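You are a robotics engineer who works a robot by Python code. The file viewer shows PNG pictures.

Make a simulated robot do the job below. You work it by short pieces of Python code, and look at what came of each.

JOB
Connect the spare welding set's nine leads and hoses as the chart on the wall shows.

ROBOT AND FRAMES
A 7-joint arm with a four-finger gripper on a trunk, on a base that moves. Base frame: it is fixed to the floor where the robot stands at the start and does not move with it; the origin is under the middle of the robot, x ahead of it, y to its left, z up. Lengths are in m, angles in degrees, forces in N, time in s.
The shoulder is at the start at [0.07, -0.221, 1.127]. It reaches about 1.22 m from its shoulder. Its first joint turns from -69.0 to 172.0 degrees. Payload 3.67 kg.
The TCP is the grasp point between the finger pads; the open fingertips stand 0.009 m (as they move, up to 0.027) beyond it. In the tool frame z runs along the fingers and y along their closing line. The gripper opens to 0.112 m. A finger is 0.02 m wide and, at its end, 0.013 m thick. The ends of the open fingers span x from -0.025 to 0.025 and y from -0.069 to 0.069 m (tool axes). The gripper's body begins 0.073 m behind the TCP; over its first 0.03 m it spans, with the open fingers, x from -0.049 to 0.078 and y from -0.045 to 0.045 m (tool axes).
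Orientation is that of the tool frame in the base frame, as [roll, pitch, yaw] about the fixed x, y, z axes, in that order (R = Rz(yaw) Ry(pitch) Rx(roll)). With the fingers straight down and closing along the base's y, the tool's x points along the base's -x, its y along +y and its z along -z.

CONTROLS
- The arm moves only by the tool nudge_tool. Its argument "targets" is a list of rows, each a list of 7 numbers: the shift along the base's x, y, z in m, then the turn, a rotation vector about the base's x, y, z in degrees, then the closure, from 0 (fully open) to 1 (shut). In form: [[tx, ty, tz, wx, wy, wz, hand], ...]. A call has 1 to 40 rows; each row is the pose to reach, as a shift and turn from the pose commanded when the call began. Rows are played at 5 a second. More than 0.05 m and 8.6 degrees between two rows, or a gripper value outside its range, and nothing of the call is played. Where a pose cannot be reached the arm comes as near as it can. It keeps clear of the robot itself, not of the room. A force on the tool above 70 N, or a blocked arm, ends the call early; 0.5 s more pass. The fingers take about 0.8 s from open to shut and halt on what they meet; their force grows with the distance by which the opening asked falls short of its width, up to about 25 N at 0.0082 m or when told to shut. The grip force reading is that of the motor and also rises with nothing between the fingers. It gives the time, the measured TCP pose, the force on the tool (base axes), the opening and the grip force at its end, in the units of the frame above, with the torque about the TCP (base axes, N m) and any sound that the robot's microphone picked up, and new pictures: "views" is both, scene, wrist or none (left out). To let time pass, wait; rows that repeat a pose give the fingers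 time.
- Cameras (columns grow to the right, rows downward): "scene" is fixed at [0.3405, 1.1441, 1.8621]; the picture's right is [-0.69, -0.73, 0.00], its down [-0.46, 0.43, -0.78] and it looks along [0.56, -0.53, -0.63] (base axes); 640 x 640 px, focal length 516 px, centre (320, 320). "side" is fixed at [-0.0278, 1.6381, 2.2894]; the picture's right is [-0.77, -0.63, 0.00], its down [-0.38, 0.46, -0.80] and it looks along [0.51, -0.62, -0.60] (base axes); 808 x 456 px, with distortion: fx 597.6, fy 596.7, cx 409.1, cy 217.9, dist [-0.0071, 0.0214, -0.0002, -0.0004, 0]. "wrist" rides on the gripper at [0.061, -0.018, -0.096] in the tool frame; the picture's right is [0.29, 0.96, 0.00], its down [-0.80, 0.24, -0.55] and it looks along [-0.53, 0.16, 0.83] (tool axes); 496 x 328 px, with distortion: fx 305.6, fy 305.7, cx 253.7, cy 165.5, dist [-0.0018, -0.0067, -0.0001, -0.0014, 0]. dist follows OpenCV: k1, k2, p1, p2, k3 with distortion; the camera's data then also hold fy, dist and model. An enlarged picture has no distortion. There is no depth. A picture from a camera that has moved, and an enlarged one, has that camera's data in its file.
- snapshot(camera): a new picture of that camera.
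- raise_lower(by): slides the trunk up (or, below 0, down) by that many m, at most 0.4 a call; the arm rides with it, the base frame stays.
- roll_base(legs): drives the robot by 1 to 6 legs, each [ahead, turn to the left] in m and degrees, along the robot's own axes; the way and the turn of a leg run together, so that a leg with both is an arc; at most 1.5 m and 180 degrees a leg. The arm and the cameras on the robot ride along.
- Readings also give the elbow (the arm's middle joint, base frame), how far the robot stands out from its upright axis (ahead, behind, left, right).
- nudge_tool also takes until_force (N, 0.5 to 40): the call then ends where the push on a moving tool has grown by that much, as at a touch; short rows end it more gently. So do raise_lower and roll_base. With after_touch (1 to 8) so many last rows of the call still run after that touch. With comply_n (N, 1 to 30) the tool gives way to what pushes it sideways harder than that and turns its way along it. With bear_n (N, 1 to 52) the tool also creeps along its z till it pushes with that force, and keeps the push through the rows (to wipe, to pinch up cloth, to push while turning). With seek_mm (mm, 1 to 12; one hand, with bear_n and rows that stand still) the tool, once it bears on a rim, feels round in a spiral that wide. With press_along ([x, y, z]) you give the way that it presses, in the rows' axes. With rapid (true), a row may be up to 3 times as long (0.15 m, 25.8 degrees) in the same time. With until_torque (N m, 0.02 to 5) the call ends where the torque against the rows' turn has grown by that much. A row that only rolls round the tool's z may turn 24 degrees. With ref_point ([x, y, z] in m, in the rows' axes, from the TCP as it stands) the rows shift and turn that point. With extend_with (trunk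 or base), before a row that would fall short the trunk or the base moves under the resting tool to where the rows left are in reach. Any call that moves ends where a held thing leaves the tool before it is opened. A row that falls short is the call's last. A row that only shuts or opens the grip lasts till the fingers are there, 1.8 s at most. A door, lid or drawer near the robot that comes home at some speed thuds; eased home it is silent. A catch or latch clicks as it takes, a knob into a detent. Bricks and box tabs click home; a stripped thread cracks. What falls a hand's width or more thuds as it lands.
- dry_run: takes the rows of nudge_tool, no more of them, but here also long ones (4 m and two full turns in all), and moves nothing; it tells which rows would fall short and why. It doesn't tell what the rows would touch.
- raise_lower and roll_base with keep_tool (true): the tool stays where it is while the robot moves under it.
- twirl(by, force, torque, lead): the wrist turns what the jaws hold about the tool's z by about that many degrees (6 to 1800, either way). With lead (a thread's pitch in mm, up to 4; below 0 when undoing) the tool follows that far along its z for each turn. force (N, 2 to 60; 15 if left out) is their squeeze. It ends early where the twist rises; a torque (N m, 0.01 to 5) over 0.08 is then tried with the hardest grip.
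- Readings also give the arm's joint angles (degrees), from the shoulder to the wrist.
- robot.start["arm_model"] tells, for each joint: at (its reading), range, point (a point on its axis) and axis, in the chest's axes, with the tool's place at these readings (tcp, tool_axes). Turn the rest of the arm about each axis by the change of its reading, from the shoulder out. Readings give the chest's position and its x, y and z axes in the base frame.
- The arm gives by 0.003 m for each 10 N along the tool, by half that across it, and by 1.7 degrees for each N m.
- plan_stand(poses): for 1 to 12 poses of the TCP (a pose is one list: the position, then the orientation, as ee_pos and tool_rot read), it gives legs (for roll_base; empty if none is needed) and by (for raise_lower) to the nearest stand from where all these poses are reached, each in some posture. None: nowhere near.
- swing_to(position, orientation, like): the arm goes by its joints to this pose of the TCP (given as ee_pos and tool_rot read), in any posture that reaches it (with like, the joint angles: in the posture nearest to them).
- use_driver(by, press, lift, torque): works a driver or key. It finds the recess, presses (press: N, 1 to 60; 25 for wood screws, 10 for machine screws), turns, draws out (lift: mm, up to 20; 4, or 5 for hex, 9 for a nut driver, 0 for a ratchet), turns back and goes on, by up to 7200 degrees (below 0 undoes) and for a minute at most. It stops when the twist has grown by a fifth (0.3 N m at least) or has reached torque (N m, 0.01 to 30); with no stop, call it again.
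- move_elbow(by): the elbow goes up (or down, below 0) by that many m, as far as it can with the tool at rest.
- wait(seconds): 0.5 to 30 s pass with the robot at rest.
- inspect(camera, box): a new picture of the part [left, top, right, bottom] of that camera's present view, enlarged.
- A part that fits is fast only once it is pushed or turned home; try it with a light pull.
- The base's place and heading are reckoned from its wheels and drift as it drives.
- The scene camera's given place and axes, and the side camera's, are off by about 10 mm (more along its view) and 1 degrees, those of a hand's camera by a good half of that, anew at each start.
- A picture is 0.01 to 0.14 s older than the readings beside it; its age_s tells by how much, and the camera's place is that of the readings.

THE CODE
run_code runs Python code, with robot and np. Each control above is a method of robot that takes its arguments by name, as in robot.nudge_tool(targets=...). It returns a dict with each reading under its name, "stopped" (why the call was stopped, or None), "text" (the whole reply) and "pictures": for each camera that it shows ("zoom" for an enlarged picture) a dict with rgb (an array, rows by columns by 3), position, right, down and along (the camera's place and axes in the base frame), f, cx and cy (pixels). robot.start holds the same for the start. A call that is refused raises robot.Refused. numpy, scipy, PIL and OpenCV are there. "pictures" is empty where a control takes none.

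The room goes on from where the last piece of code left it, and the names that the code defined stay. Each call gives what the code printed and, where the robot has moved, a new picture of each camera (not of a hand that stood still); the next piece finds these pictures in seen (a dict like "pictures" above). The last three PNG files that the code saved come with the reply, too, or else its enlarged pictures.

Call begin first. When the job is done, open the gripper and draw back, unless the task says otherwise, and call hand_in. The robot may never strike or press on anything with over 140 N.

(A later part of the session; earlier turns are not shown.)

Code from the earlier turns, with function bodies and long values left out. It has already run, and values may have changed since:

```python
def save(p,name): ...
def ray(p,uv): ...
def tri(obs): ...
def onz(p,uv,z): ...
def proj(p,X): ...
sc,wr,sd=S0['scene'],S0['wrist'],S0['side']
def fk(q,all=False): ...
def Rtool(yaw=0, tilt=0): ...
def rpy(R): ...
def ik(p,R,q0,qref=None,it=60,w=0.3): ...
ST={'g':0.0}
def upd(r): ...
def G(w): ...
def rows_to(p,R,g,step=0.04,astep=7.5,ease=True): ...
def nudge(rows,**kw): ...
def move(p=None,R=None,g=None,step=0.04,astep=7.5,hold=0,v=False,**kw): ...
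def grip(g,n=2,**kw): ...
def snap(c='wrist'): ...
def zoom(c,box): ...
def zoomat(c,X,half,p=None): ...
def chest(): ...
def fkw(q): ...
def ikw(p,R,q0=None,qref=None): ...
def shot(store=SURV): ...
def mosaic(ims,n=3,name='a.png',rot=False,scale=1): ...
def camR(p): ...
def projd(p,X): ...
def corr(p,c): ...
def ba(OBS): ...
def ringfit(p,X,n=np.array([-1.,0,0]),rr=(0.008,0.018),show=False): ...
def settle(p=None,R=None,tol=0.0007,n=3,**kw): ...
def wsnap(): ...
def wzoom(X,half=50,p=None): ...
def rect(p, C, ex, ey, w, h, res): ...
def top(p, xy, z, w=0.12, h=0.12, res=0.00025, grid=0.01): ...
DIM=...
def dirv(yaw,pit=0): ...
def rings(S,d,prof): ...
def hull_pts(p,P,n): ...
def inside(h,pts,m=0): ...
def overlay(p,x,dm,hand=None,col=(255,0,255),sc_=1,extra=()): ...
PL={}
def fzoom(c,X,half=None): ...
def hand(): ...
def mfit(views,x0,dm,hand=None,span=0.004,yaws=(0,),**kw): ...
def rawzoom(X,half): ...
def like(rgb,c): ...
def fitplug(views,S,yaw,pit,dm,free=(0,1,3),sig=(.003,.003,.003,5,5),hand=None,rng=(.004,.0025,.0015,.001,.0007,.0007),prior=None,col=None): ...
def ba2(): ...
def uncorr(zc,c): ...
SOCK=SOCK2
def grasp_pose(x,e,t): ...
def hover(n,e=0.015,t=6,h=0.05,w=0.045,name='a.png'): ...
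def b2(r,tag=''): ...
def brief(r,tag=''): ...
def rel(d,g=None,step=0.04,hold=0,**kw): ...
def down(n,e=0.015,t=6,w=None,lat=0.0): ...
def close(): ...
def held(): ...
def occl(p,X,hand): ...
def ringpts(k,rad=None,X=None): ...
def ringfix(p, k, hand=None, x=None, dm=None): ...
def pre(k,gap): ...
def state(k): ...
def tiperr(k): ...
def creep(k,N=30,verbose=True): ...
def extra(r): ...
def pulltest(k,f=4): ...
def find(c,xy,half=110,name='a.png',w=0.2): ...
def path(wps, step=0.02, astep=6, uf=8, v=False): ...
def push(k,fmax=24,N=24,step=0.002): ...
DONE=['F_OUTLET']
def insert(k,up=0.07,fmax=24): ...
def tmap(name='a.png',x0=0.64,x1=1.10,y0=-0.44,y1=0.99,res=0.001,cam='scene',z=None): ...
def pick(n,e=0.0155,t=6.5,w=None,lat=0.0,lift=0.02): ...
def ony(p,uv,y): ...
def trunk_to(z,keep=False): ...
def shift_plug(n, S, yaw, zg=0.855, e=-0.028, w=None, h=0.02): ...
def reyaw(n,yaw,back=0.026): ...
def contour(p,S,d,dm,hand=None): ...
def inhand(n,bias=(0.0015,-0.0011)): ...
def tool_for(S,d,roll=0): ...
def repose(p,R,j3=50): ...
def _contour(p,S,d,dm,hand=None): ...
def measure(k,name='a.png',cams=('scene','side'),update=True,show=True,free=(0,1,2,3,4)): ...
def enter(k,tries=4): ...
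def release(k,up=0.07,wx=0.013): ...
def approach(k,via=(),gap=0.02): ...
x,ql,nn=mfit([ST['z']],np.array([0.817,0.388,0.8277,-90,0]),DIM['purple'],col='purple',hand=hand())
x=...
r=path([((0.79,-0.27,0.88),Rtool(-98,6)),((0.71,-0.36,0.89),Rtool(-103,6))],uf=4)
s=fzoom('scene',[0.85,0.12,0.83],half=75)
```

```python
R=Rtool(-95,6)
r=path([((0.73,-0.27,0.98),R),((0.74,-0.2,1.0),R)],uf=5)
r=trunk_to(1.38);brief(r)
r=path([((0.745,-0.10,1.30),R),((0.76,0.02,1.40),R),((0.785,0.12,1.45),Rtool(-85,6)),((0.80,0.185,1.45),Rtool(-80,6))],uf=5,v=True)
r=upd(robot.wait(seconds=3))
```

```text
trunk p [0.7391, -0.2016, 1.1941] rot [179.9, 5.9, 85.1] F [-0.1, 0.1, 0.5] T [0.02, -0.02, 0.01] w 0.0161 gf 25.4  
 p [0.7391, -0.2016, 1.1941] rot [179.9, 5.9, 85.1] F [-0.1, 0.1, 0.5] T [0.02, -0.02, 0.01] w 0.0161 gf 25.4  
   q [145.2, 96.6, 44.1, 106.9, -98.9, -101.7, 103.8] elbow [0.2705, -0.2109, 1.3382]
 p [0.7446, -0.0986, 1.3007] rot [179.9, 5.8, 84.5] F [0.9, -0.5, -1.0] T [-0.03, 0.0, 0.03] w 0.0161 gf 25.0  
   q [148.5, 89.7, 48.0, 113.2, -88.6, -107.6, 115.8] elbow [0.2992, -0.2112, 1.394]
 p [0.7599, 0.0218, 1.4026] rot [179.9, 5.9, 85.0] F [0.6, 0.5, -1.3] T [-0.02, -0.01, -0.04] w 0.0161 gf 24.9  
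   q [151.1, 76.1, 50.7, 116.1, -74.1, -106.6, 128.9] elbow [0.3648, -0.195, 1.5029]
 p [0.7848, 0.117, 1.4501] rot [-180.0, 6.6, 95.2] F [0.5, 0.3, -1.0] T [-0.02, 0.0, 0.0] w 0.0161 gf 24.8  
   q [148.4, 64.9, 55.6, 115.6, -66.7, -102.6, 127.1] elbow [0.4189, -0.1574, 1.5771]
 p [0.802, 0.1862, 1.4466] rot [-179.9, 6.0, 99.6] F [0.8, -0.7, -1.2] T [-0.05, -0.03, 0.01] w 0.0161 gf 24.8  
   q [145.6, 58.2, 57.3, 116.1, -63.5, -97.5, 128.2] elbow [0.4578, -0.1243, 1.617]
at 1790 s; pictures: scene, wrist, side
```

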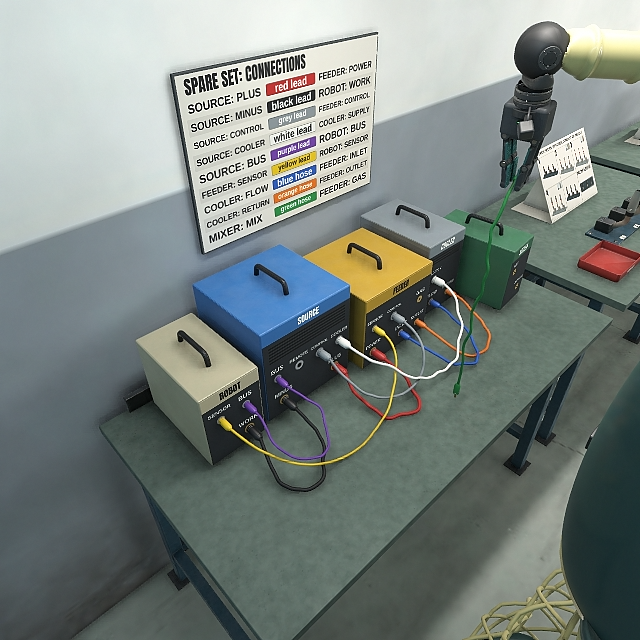

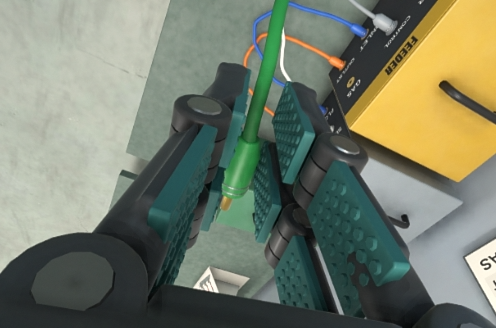

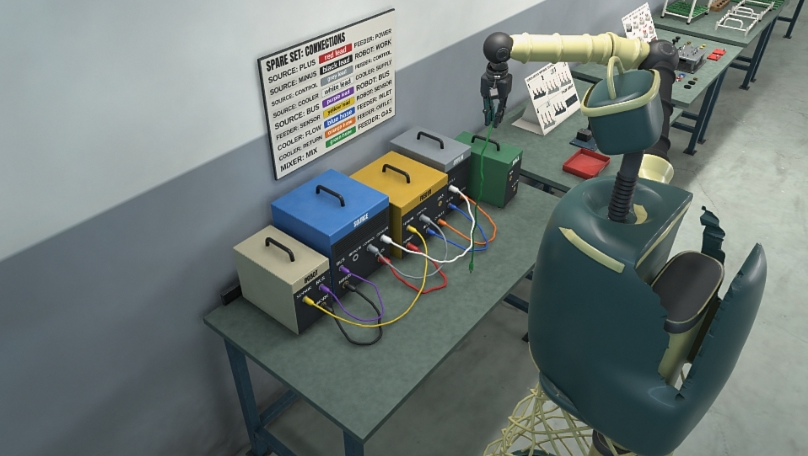

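```python
R=Rtool(-80,6)
r=path([((0.812,0.175,1.40),R),((0.812,0.10,1.365),R),((0.812,0.0,1.30),R),((0.815,-0.09,1.22),R),((0.82,-0.16,1.13),Rtool(-75,6)),((0.825,-0.21,1.06),Rtool(-60,6))]);b2(r)
r=trunk_to(1.25,keep=True);brief(r)
approach('M_MIX',[((0.835,-0.23,1.02),Rtool(-28,6)),((0.84,-0.235,0.99),Rtool(4.7,6))],gap=0.02)
```

```text
p [0.8258, -0.2087, 1.0586] rot [179.7, 6.0, 120.3] F [0.4, -0.2, -0.2] T [-0.02, 0.03, 0.01] w 0.0161 gf 24.7  
trunk p [0.8256, -0.209, 1.059] rot [179.7, 6.0, 120.3] F [0.5, -0.3, -0.4] T [-0.01, 0.02, -0.01] w 0.0161 gf 24.9  
 p [0.8256, -0.209, 1.059] rot [179.7, 6.0, 120.3] F [0.5, -0.3, -0.4] T [-0.01, 0.02, -0.01] w 0.0161 gf 24.9  
   q [138.3, 85.1, 42.7, 97.4, -92.1, -88.0, 68.1] elbow [0.3364, -0.2127, 1.277]
 p [0.8502, -0.2323, 0.9808] rot [179.8, 5.8, -175.1] F [0.2, 0.2, 0.3] T [0.02, 0.02, -0.02] w 0.0161 gf 24.9  
   q [132.9, 82.4, 37.8, 90.8, -85.4, -74.7, -1.8] elbow [0.3535, -0.2073, 1.2898]
  ring [-0.1  0.7 -0.2] 45;  ring [ 0.1 -1.5 -1.1] 32;  ring [ 0.2 -2.1 -0.9] 25;
  vs held [-0.0009 -0.0003 -0.0004 -0.19   -0.1251] q 0.97 [71, 86, 75] | tip gap 21.8 side 0.7 up -1.1 mm yaw 0.1 pitch -0.1 local [-0.0372 -0.0009  0.0256] [-0.9948 -0.0033  0.1015]
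at 1827 s; pictures: scene, wrist, side, c.png
```

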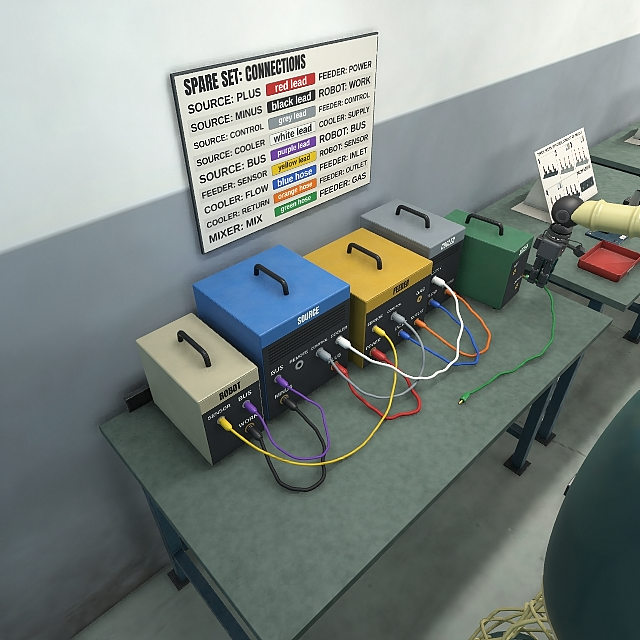

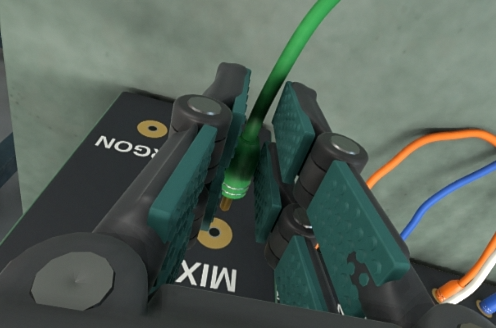

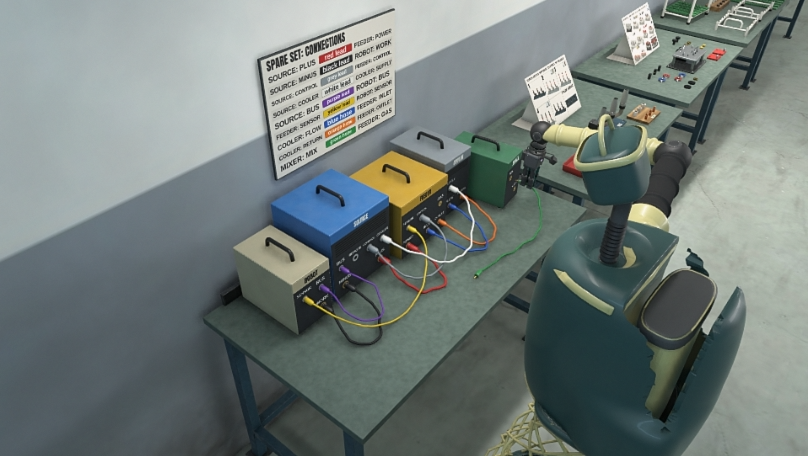

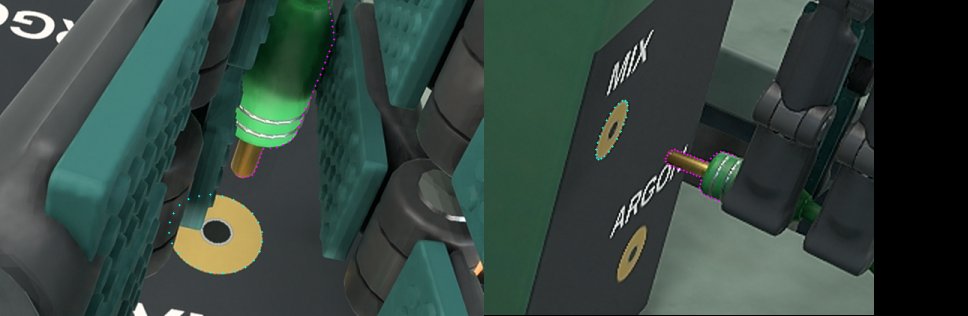

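```python
if insert('M_MIX',fmax=19):
    r=move([0.80,-0.18,1.10],Rtool(0,0));r=move([0.76,0.12,1.05],Rtool(70,0),G(0.08));r=move([0.76,0.19,0.95],Rtool(85,0),hold=2);brief(r)
    z=find('green',(0.765,0.23))
    s=fzoom('scene',SOCK['M_ARGON']);print('mixer ring now',ringfix(s,'M_ARGON')[1:])
```

```text
ring [-0.1  1.4  1.9] 49;  ring [ 0.  -0.3 -0.1] 21;  ring [ 0.1 -0.7 -1. ] 14;
  vs held [-0.0006  0.0006 -0.      0.      0.    ] q 0.96 [74, 82, 72] | tip gap 9.1 side -0.9 up 0.0 mm yaw -0.5 pitch 0.2 local [-0.0366 -0.0002  0.0256] [-0.9948 -0.0033  0.1015]
6.0(1.2,0.6)F1 4.3(-0.5,1.3)F1 2.2(-0.4,-0.1)F-0 1.3(-0.5,-1.4)F0 0.9(-0.1,-1.0)F0 0.8(-0.1,-1.1)F-0 0.9(-0.1,-1.0)F-0 -0.5(-0.3,1.7)F0 -1.0(1.2,0.3)F-0 -2.3(1.2,0.9)F0 -2.4(1.1,0.9)F-1 -3.7(-0.1,-1.1)F-3
push 8.8(-0.6,0.2)F(-4,2,-1) 6.7(-0.5,1.0)F(-4,2,-0) 6.2(0.2,0.3)F(-5,2,-1) 5.6(-0.2,-0.7)F(-9,0,1) 5.1(-0.1,-0.7)F(-12,0,2) 4.0(-0.1,0.1)F(-15,0,1) 1.1(0.6,0.2)F(-13,-1,2) 0.5(0.1,-0.2)F(-13,-1,1){'heard': 'snap'} 0.5(0.2,-0.2)F(-15,-1,2)
  ring [-0.1  0.8  1.2] 29;  ring None 0;  ring None 0;
  vs held [ 0.     -0.0001  0.0001  0.0527 -1.7999] q 0.89 [50, 14, 10] | tip gap -14.5 side 0.1 up -0.7 mm yaw -0.3 pitch -2.2 
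pull 0.4 F-9 | 0.5 F-1 | 0.4 F4 | 0.4 F4 | 0.5 F5
released p [0.8611, -0.2304, 1.0573] rot [-179.9, 5.9, -175.4] F [0.1, -0.5, 0.1] T [-0.01, -0.01, 0.03] w 0.0293 gf 0.1  
done ['F_OUTLET', 'C_RETURN', 'C_FLOW', 'F_INLET', 'F_POWER', 'S_PLUS', 'F_CONTROL', 'S_CONTROL', 'S_MINUS', 'R_WORK', 'R_SENSOR', 'F_SENSOR', 'C_SUPPLY', 'S_COOLER', 'R_BUS', 'S_BUS', 'M_MIX']
 p [0.7593, 0.1916, 0.9518] rot [180.0, 0.3, -95.2] F [0.17, 0.16, -0.51] T [0.0, -0.02, -0.02] w 0.0802 gf 0.0  
   q [125.8, 64.1, 38.9, 130.3, -89.9, -66.5, -27.9] elbow [0.4849, -0.16, 1.3651]
mixer ring now (None, 0)
at 1869 s; pictures: scene, wrist, side, b.png, a.png
```

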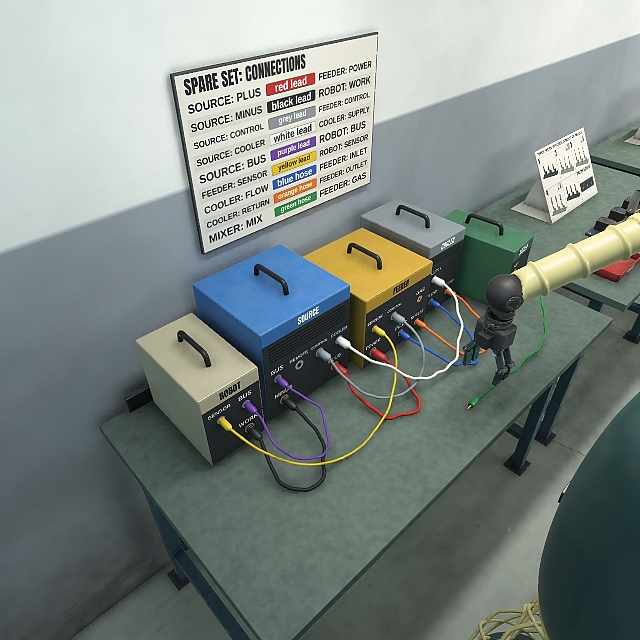

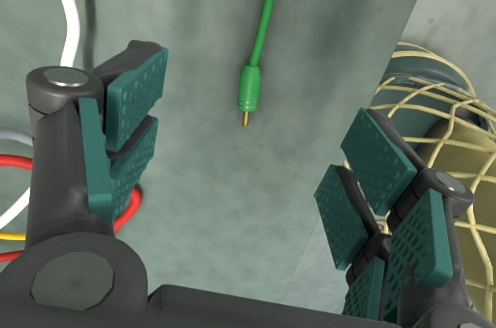

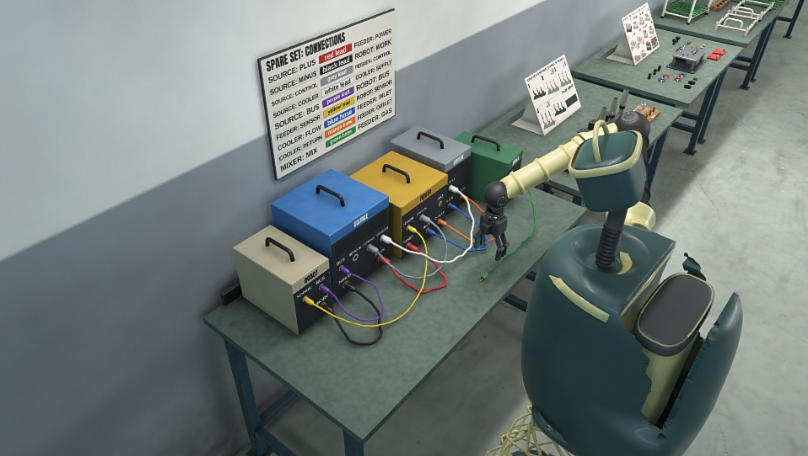

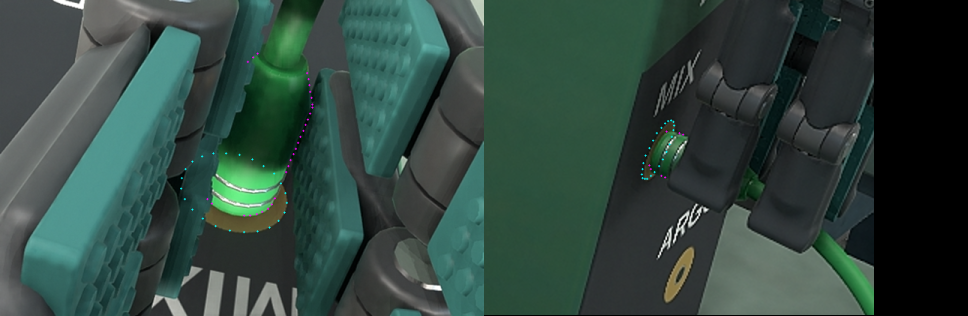

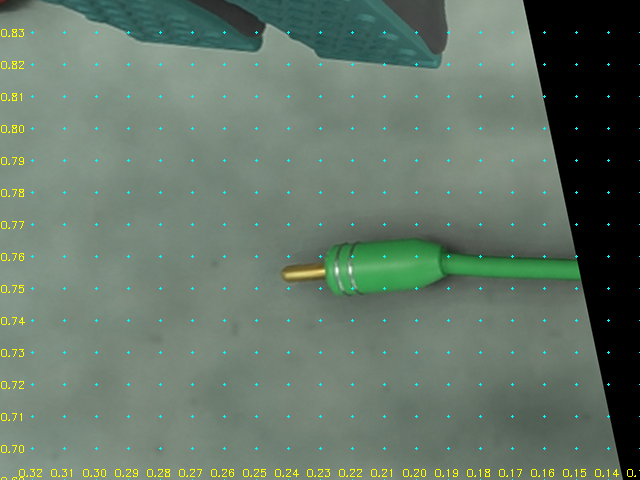

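```python
x,ql,nn=mfit([ST['z']],np.array([0.756,0.225,0.8277,93,0]),DIM['green'],col='green',hand=hand());PL['grnL']=x
print(x,ql,nn)
x=hover('grnL',e=0.0165,t=6)
print(x)
```

```text
[ 0.7557  0.2254  0.8277 94.8556  0.    ] 1.0 [158]
fit [ 0.7555  0.2278  0.8277 94.6183  0.    ] change [-0.0002  0.0024  0.     -0.2373  0.    ] 0.97 [145] q [120.1  66.5  37.9 127.1 -90.4 -59.4 -43.3]
[ 0.7555  0.2278  0.8277 94.6183  0.    ]
at 1871 s; pictures: scene, wrist, side, a.png
```

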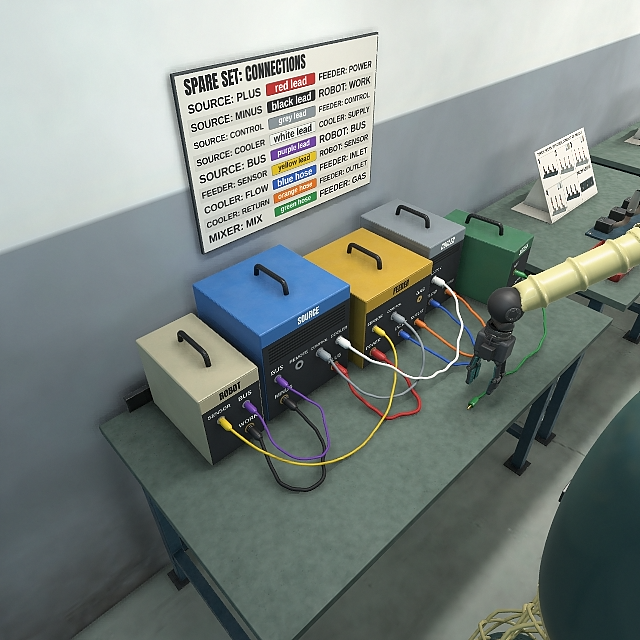

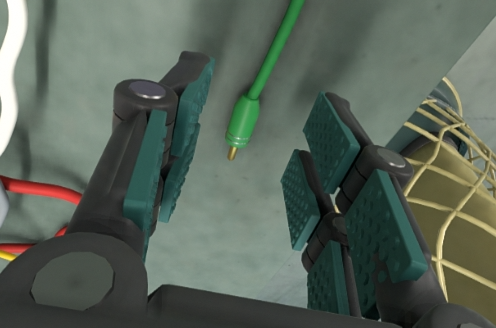

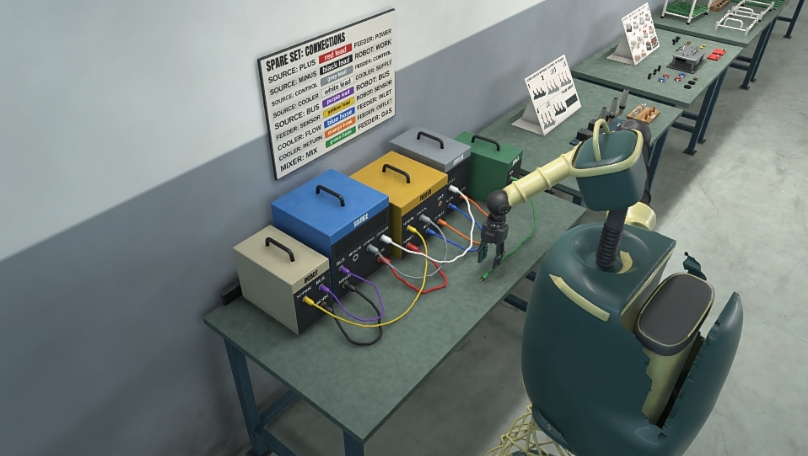

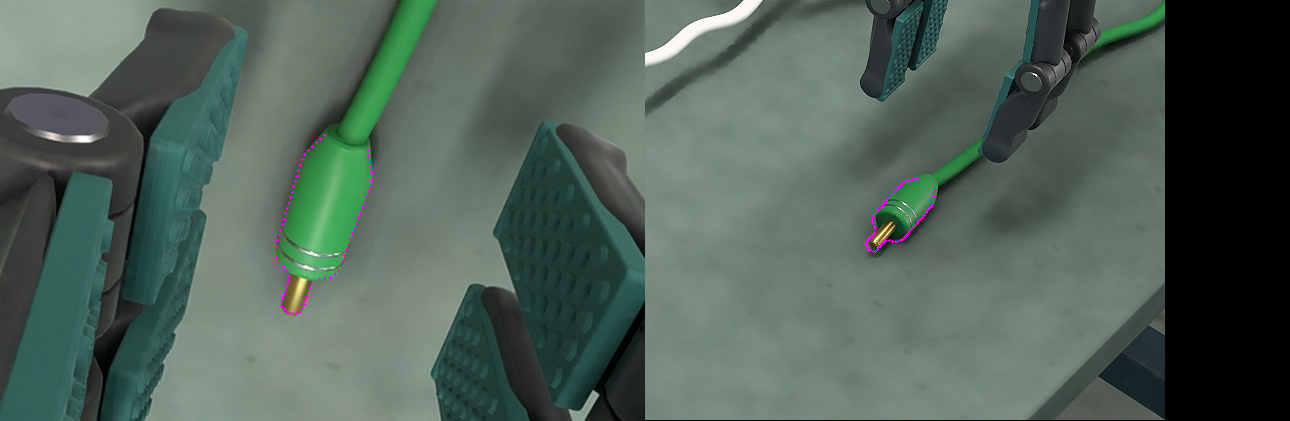

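```python
ok=pick('grnL',e=0.0165,t=6)
print(ok)
if ok:
    approach('F_GAS',[((0.78,0.17,0.96),Rtool(85,6)),((0.86,0.14,1.04),Rtool(50,6)),((0.94,0.105,1.03),Rtool(10,6))],gap=0.02)
```

```text
touch p [0.7578, 0.1856, 0.8502] rot [180.0, 5.6, -85.6] F [-0.8, -0.7, 1.1] T [-0.08, 0.01, -0.07] w 0.0288 gf 0.1 STOP:stopped in row 7: the force on the tool changed by as much as was aske 
rest p [0.7579, 0.1856, 0.8502] rot [179.9, 5.6, -85.6] F [-0.68, 0.01, 1.43] T [-0.03, -0.02, 0.02] w 0.0288 gf 0.0  
off [-0.0011  0.0015  0.0002]
closed p [0.7578, 0.1858, 0.8501] rot [179.8, 5.8, -85.6] F [0.29, 0.22, 0.73] T [-0.02, 0.0, 0.0] w 0.016 gf 25.1  
local [-0.0396 -0.001   0.0265] [-0.9949  0.0035  0.1011]
lifted p [0.7591, 0.1855, 0.8706] rot [179.8, 5.8, -85.6] F [-0.3, -0.4, -0.6] T [0.01, 0.01, 0.01] w 0.016 gf 24.6  
True
 p [0.9669, 0.0989, 0.9809] rot [179.9, 5.8, -179.8] F [0.1, 0.6, -0.7] T [-0.03, -0.02, 0.01] w 0.016 gf 25.0  
   q [123.5, 54.1, 39.1, 101.8, -78.1, -60.1, 34.7] elbow [0.556, -0.1112, 1.3988]
  ring [0.  0.7 1.4] 49;  ring [0.  0.9 0.4] 55;  ring [0.  1.3 0.5] 40;
  vs held [-0.0019 -0.0004  0.0017 -0.134  -0.4077] q 0.94 [74, 51, 50] | tip gap 22.2 side -0.6 up 0.4 mm yaw 0.3 pitch -0.4 local [-0.0363 -0.001   0.0235] [-0.9941 -0.0024  0.1081]
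at 1899 s; pictures: scene, wrist, side, c.png
```

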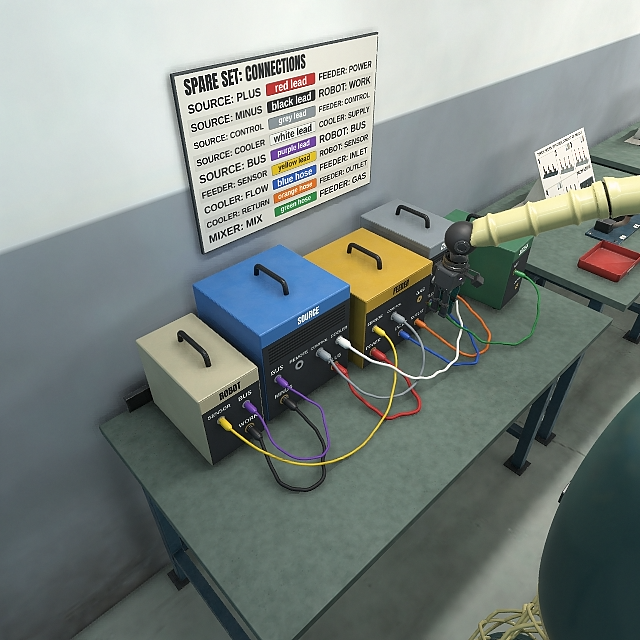

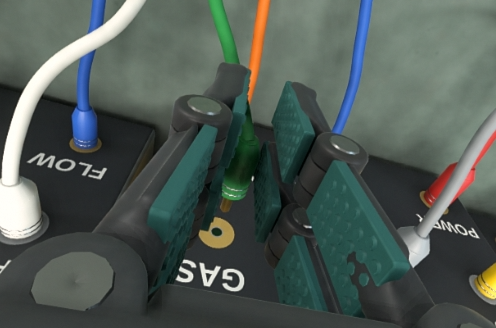

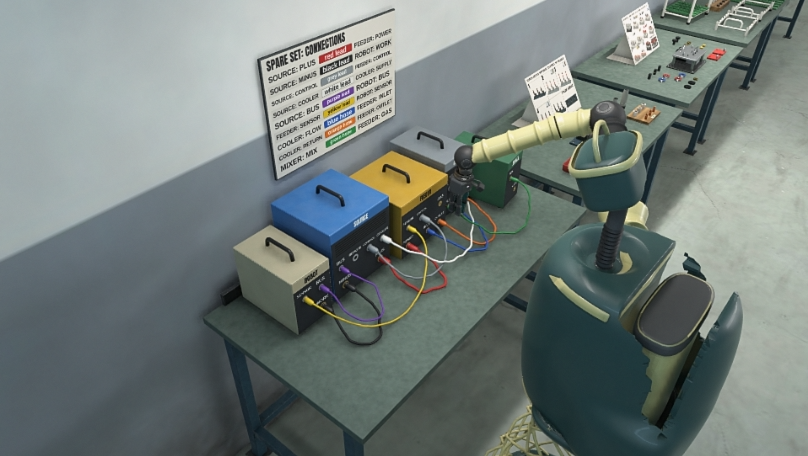

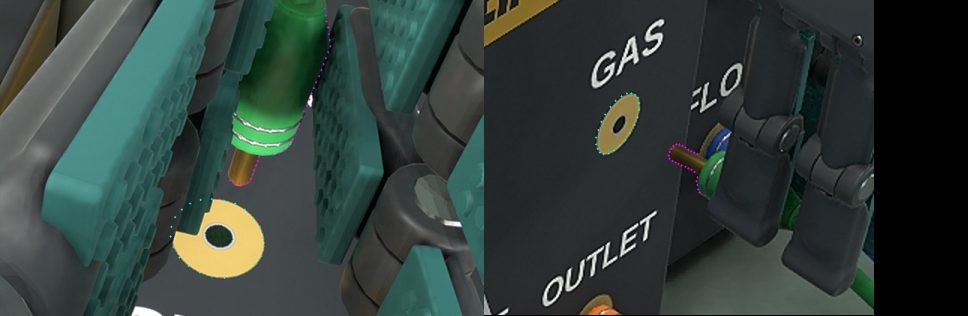

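```python
r=insert('F_GAS')
print(DONE)
```

```text
ring [-0.  -1.8  1.2] 32;  ring [ 0.   0.5 -0.1] 57;  ring [0.  0.6 0.2] 34;
  vs held [ 0.0011  0.0009 -0.0013  0.      0.    ] q 0.96 [76, 53, 47] | tip gap 7.7 side 0.1 up -2.0 mm yaw -0.1 pitch -0.3 local [-0.0373 -0.0002  0.0249] [-0.9941 -0.0024  0.1081]
3.6(-0.7,-2.3)F-0 1.4(-0.5,-0.4)F0 0.5(-0.4,0.0)F-0 -0.8(0.7,-0.3)F-0 -2.2(0.8,-0.1)F-0 -2.5(0.8,-0.5)F-1 -4.9(1.1,-1.4)F-2
push 9.8(0.1,1.3)F(-5,1,-2) 7.7(1.0,0.5)F(-4,-1,-2) 5.5(2.1,0.2)F(-4,-1,-0) 5.6(0.5,-0.6)F(-7,-1,-0) 4.5(0.4,0.6)F(-11,-0,-0) 3.9(1.0,-0.4)F(-15,1,-0) 0.0(0.8,-0.6)F(-12,1,-1){'heard': 'snap'} -0.5(0.8,-0.6)F(-12,0,-0) -0.4(2.0,0.0)F(-13,0,0)
  ring [0.  0.1 0.7] 21;  ring None 0;  ring None 0;
  vs held [-0.0002 -0.002   0.     -1.1606 -0.2443] q 0.88 [45, 3, 3] | tip gap -15.3 side -0.4 up -0.1 mm yaw -1.4 pitch -0.8 
pull -0.5 F-9 | -0.5 F1 | -0.5 F3 | -1.4 F5
released p [0.9797, 0.1009, 1.0543] rot [-180.0, 5.9, -179.9] F [0.3, -0.3, 0.3] T [0.0, -0.01, -0.01] w 0.0289 gf 0.1  
done ['F_OUTLET', 'C_RETURN', 'C_FLOW', 'F_INLET', 'F_POWER', 'S_PLUS', 'F_CONTROL', 'S_CONTROL', 'S_MINUS', 'R_WORK', 'R_SENSOR', 'F_SENSOR', 'C_SUPPLY', 'S_COOLER', 'R_BUS', 'S_BUS', 'M_MIX', 'F_GAS']
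['F_OUTLET', 'C_RETURN', 'C_FLOW', 'F_INLET', 'F_POWER', 'S_PLUS', 'F_CONTROL', 'S_CONTROL', 'S_MINUS', 'R_WORK', 'R_SENSOR', 'F_SENSOR', 'C_SUPPLY', 'S_COOLER', 'R_BUS', 'S_BUS', 'M_MIX', 'F_GAS']
at 1926 s; pictures: scene, wrist, side, b.png
```

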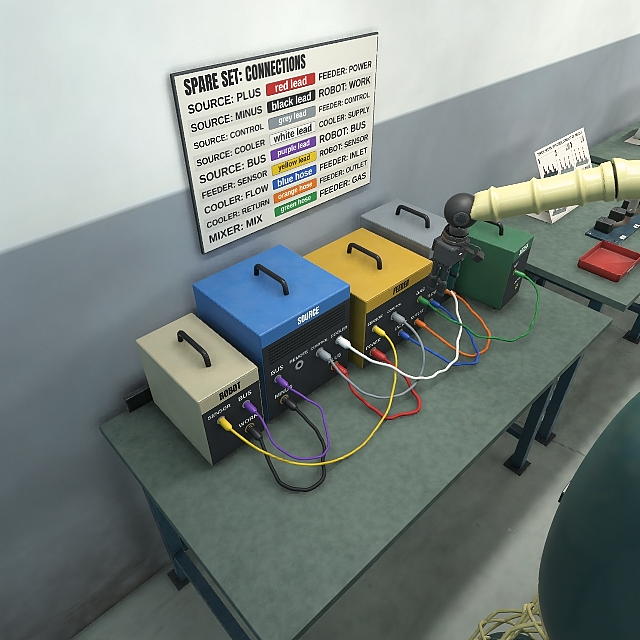

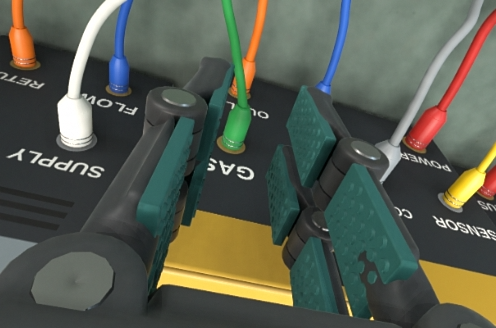

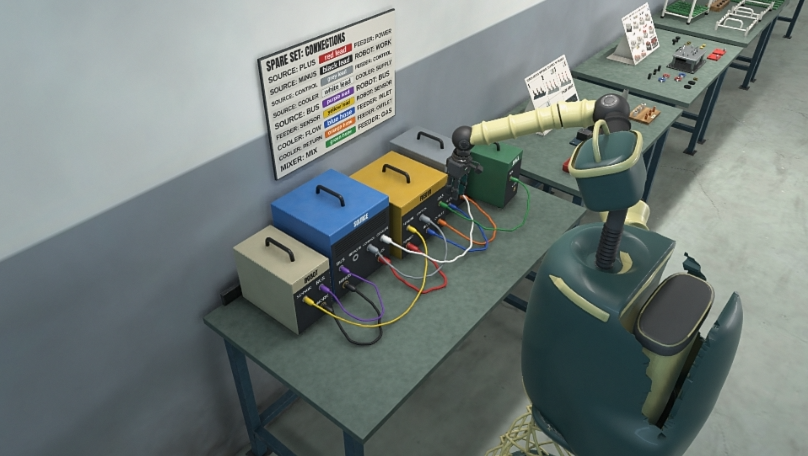

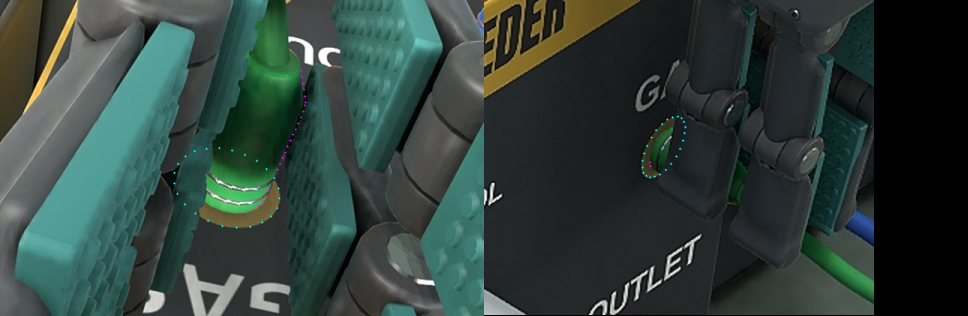

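```python
r=move([0.88,0.08,1.12],Rtool(0,0))
r=move([0.76,-0.12,1.15],Rtool(0,0),g=0)
print(brief(r) if r is not None else None)
import inspect as _i
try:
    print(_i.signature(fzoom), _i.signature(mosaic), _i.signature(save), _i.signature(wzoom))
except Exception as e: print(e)
print({k:np.round(v,4).tolist() for k,v in SOCK.items()})
```

```text
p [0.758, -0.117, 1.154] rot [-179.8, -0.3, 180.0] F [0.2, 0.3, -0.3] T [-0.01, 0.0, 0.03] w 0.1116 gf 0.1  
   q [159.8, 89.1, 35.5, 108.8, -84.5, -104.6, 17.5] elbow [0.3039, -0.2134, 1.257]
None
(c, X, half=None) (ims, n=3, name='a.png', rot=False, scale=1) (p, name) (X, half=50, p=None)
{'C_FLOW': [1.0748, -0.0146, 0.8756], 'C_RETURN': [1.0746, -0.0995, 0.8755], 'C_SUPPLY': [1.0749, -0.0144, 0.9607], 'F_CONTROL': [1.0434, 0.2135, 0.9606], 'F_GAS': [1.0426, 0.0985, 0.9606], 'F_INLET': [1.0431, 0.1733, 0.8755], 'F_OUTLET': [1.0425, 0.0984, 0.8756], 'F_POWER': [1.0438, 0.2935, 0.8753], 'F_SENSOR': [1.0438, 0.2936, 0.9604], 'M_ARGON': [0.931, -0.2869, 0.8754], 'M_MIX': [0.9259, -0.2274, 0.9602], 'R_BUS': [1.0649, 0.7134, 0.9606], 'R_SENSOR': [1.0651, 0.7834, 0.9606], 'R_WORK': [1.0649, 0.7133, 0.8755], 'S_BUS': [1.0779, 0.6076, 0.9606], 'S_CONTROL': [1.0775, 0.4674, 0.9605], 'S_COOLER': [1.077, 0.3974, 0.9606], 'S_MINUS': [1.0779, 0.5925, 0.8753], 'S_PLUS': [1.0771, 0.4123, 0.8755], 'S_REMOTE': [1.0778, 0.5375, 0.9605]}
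at 1930 s; pictures: scene, wrist, side
```

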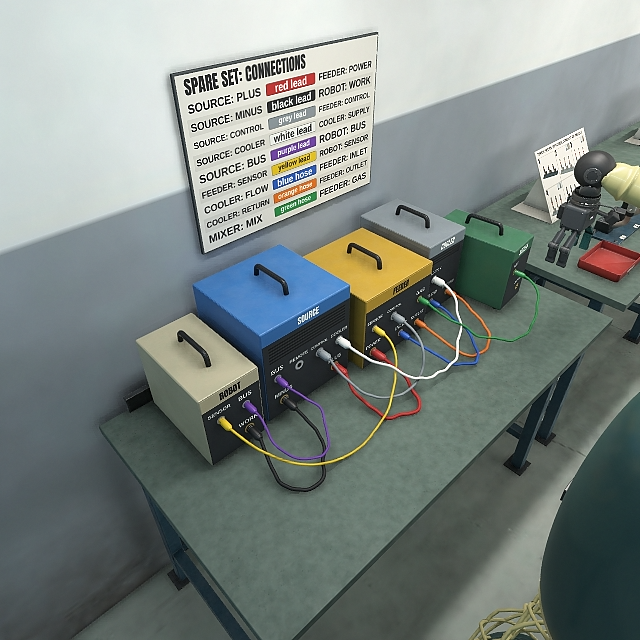

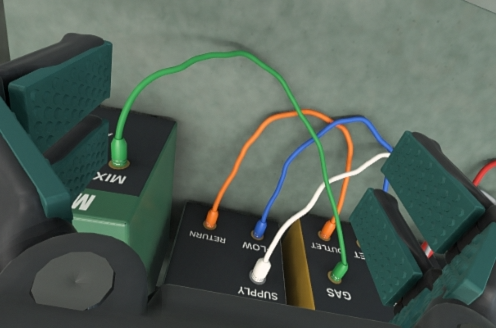

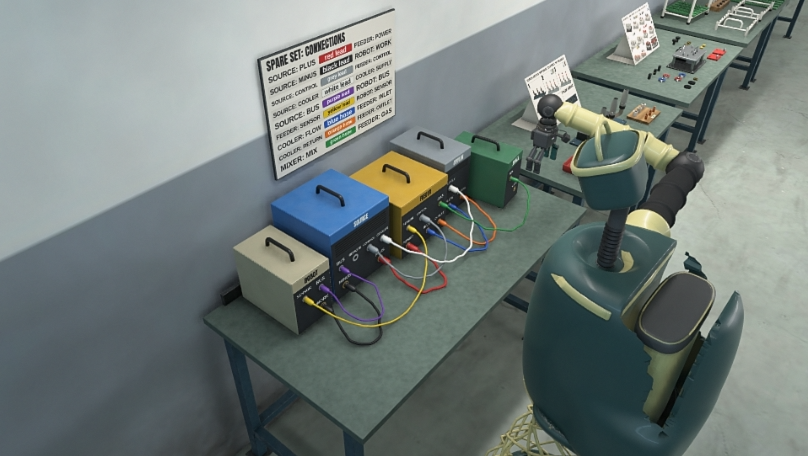

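```python
from PIL import Image
def Z(cam,box):
    r=robot.inspect(camera=cam,box=box)
    return r['pictures']['zoom']['rgb']
a=Z('scene',[195,315,375,495]); b=Z('scene',[340,245,500,405]); c=Z('scene',[165,25,390,260])
Image.fromarray(np.asarray(a).astype('uint8')).resize((1000,1000),Image.LANCZOS).save('v1.png')
Image.fromarray(np.asarray(b).astype('uint8')).resize((1000,1000),Image.LANCZOS).save('v2.png')
Image.fromarray(np.asarray(c).astype('uint8')).save('v3.png')
print(a.shape,b.shape,c.shape)
```

```text
(640, 640, 3) (640, 640, 3) (640, 640, 3)
at 1930 s; pictures: v1.png, v2.png, v3.png
```

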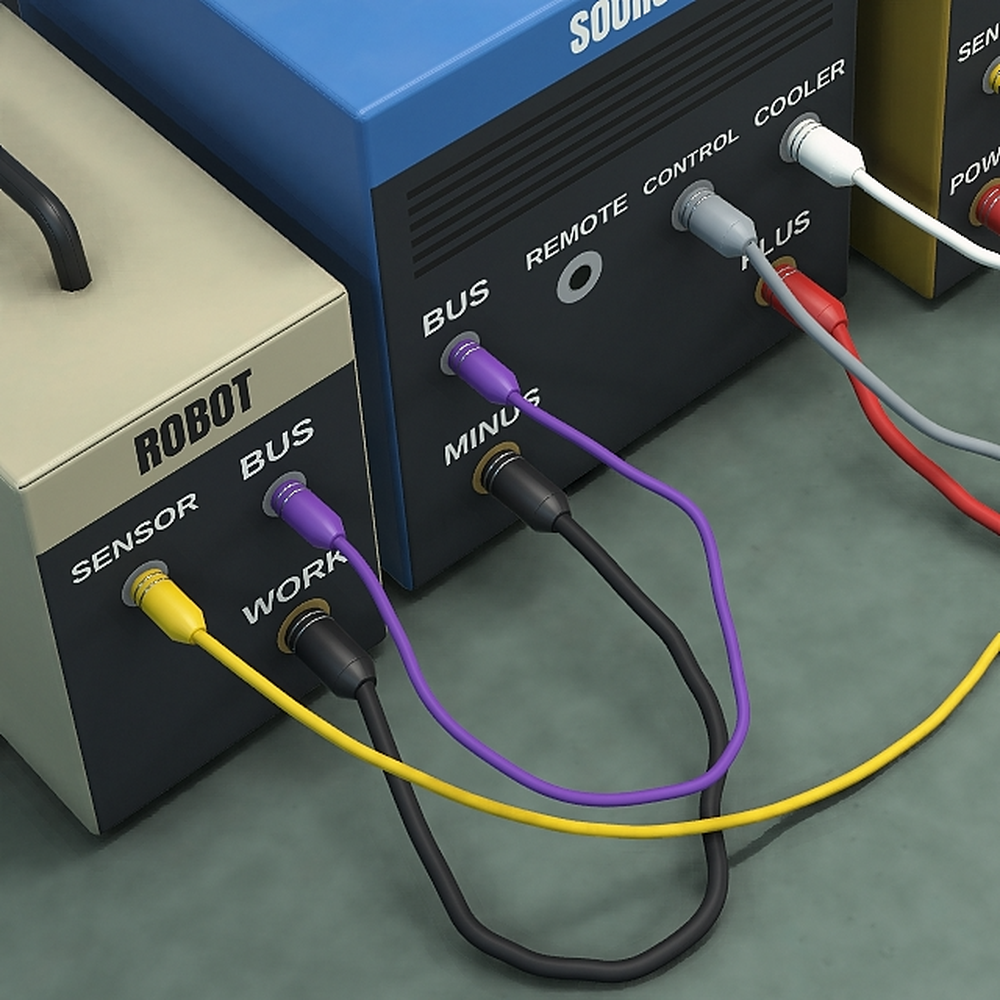

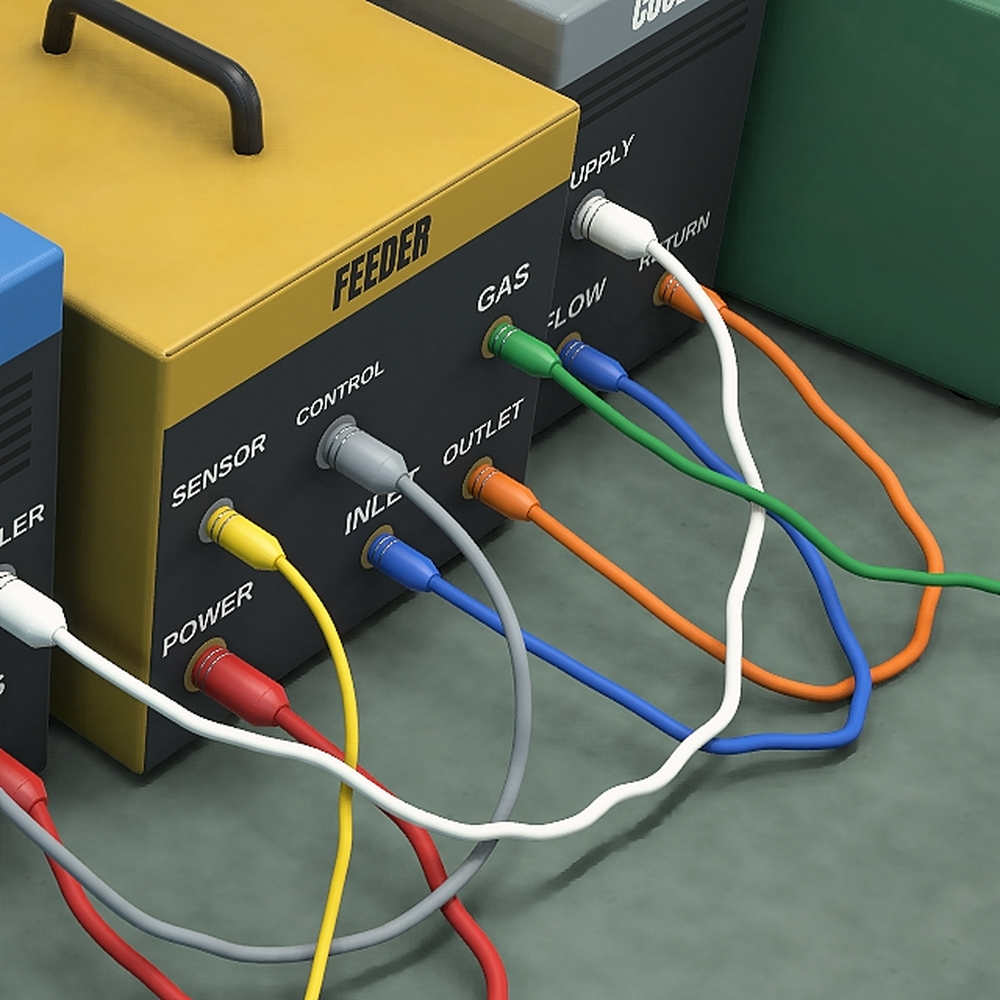

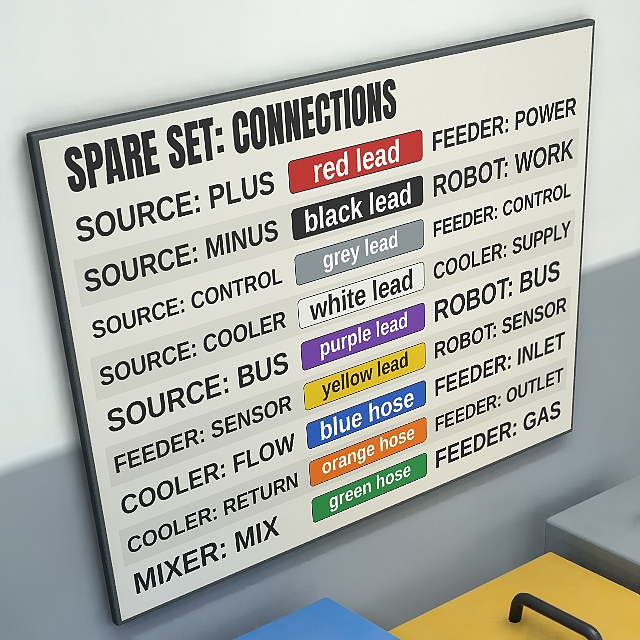

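```python
import cv2
now=robot.snapshot(camera='scene')['pictures']['scene']['rgb']
st=robot.start['pictures']['scene']['rgb'] if 'pictures' in robot.start else sc['rgb']
st=np.asarray(st).astype('uint8'); now=np.asarray(now).astype('uint8')
d=np.clip(np.abs(st.astype(int)-now.astype(int))*3,0,255).astype('uint8')
Image.fromarray(np.hstack([st,now,d])).save('v1.png')
# handle shifts
for n,(x0,y0,x1,y1) in dict(robot=(140,310,250,385),source=(195,245,340,315),feeder=(315,228,425,285),cooler=(362,198,462,240),mixer=(450,208,535,262)).items():
    g0=cv2.cvtColor(st[y0:y1,x0:x1],cv2.COLOR_RGB2GRAY).astype('float32'); g1=cv2.cvtColor(now[y0:y1,x0:x1],cv2.COLOR_RGB2GRAY).astype('float32')
    print(n,np.round(cv2.phaseCorrelate(g0,g1)[0],2),np.abs(g0-g1).mean().round(1))
tiles=[]
for k in DONE:
    z=fzoom('scene',np.array(SOCK[k])+np.array([-0.015,0,0]))
    im=np.asarray(z['rgb']).astype('uint8'); h,w=im.shape[:2]
    s=min(h,w)//5
    t=cv2.resize(im[h//2-s:h//2+s,w//2-s:w//2+s],(260,260),interpolation=cv2.INTER_CUBIC).copy()
    cv2.putText(t,k,(4,252),cv2.FONT_HERSHEY_SIMPLEX,0.55,(255,0,255),2)
    tiles.append(t)
Image.fromarray(np.vstack([np.hstack(tiles[i*6:i*6+6]) for i in range(3)])).save('v2.png')
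```

```text
robot [0.03 0.55] 1.6
source [-0.   -0.05] 1.5
feeder [-0.03 -0.01] 1.4
cooler [0.  0.5] 1.2
mixer [-0.04  0.02] 1.4
at 1930 s; pictures: v1.png, v2.png
```

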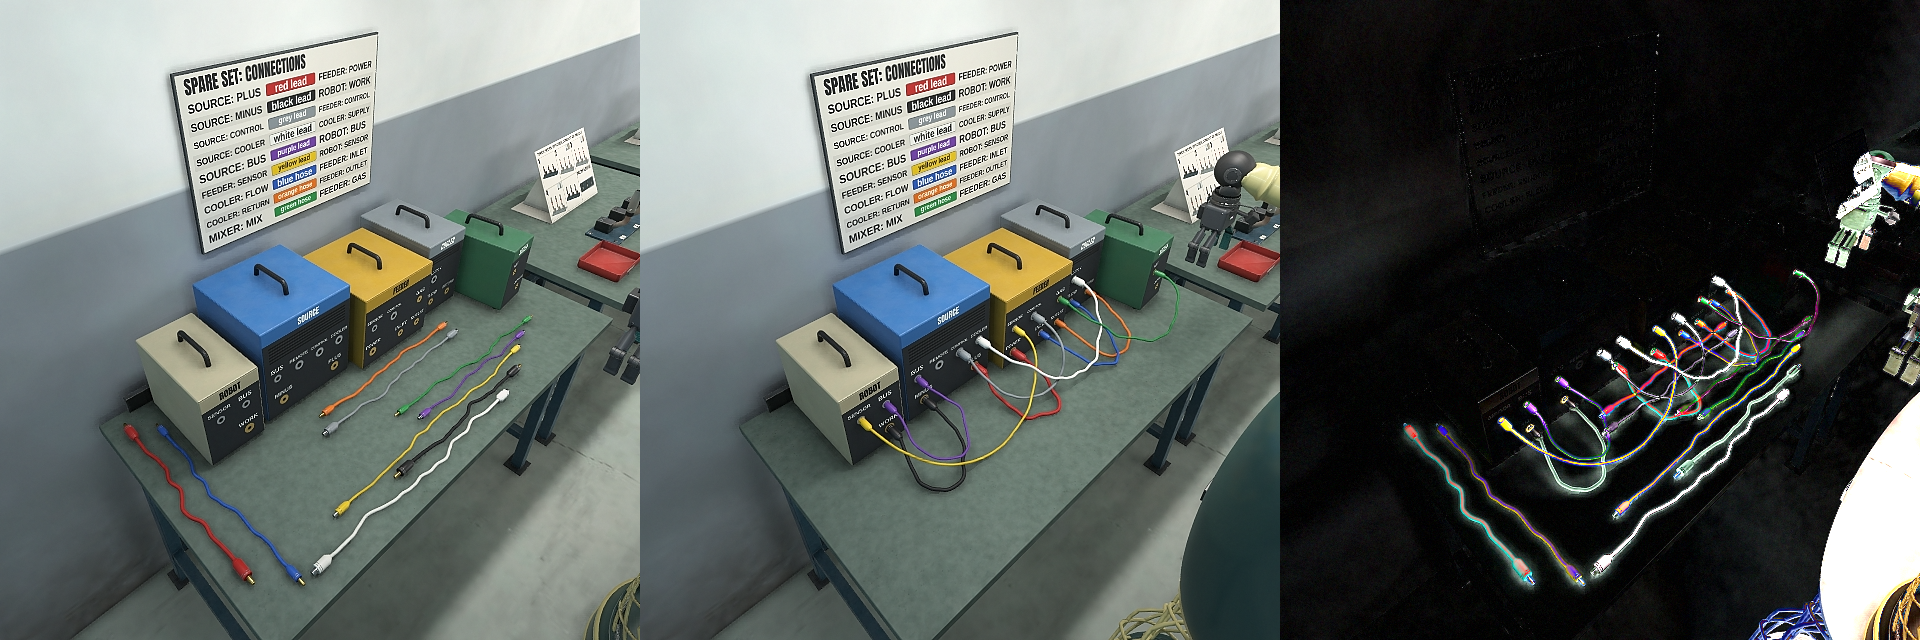

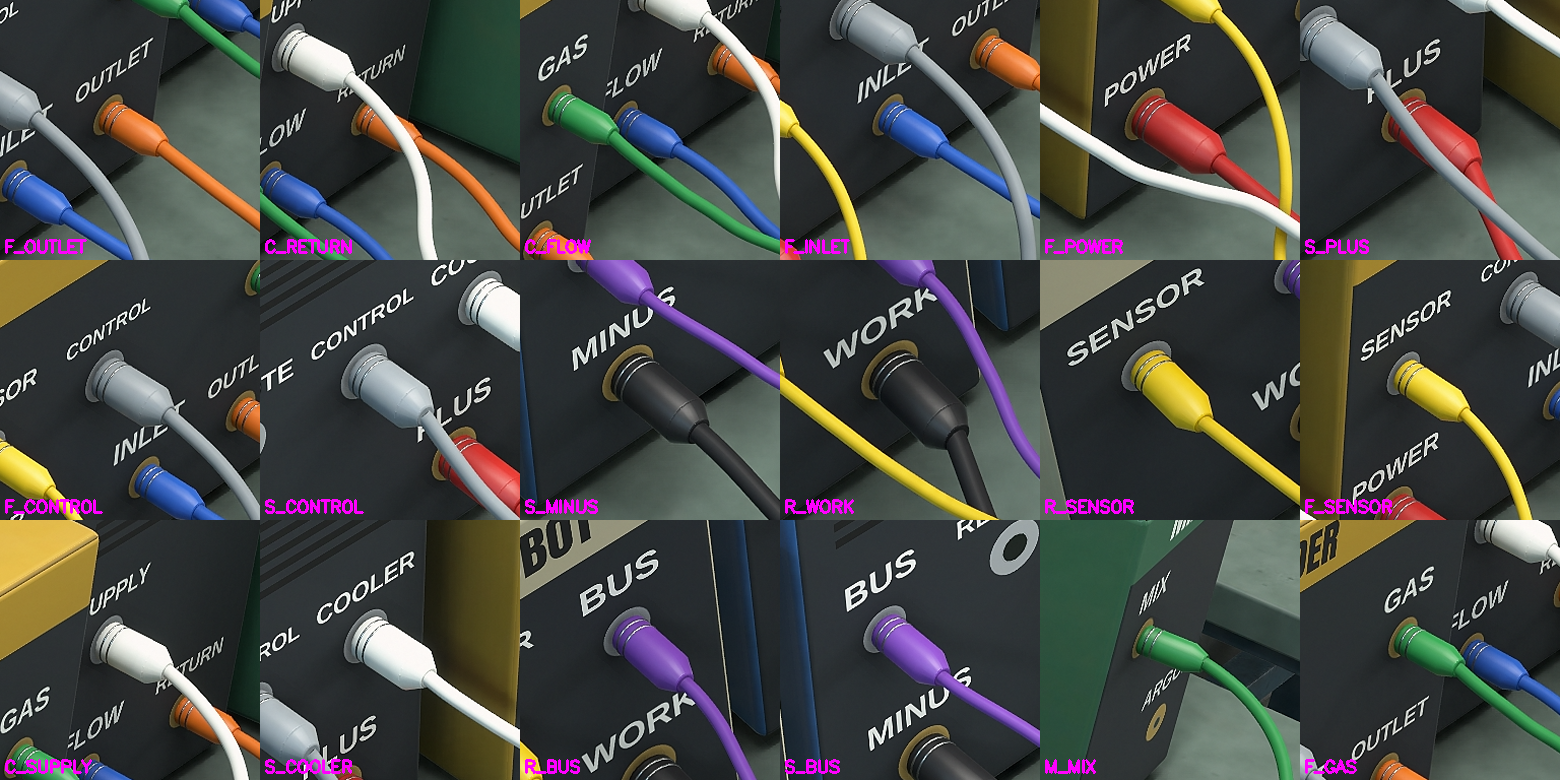

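Request:
hand_in()

```text
Handed in.
```

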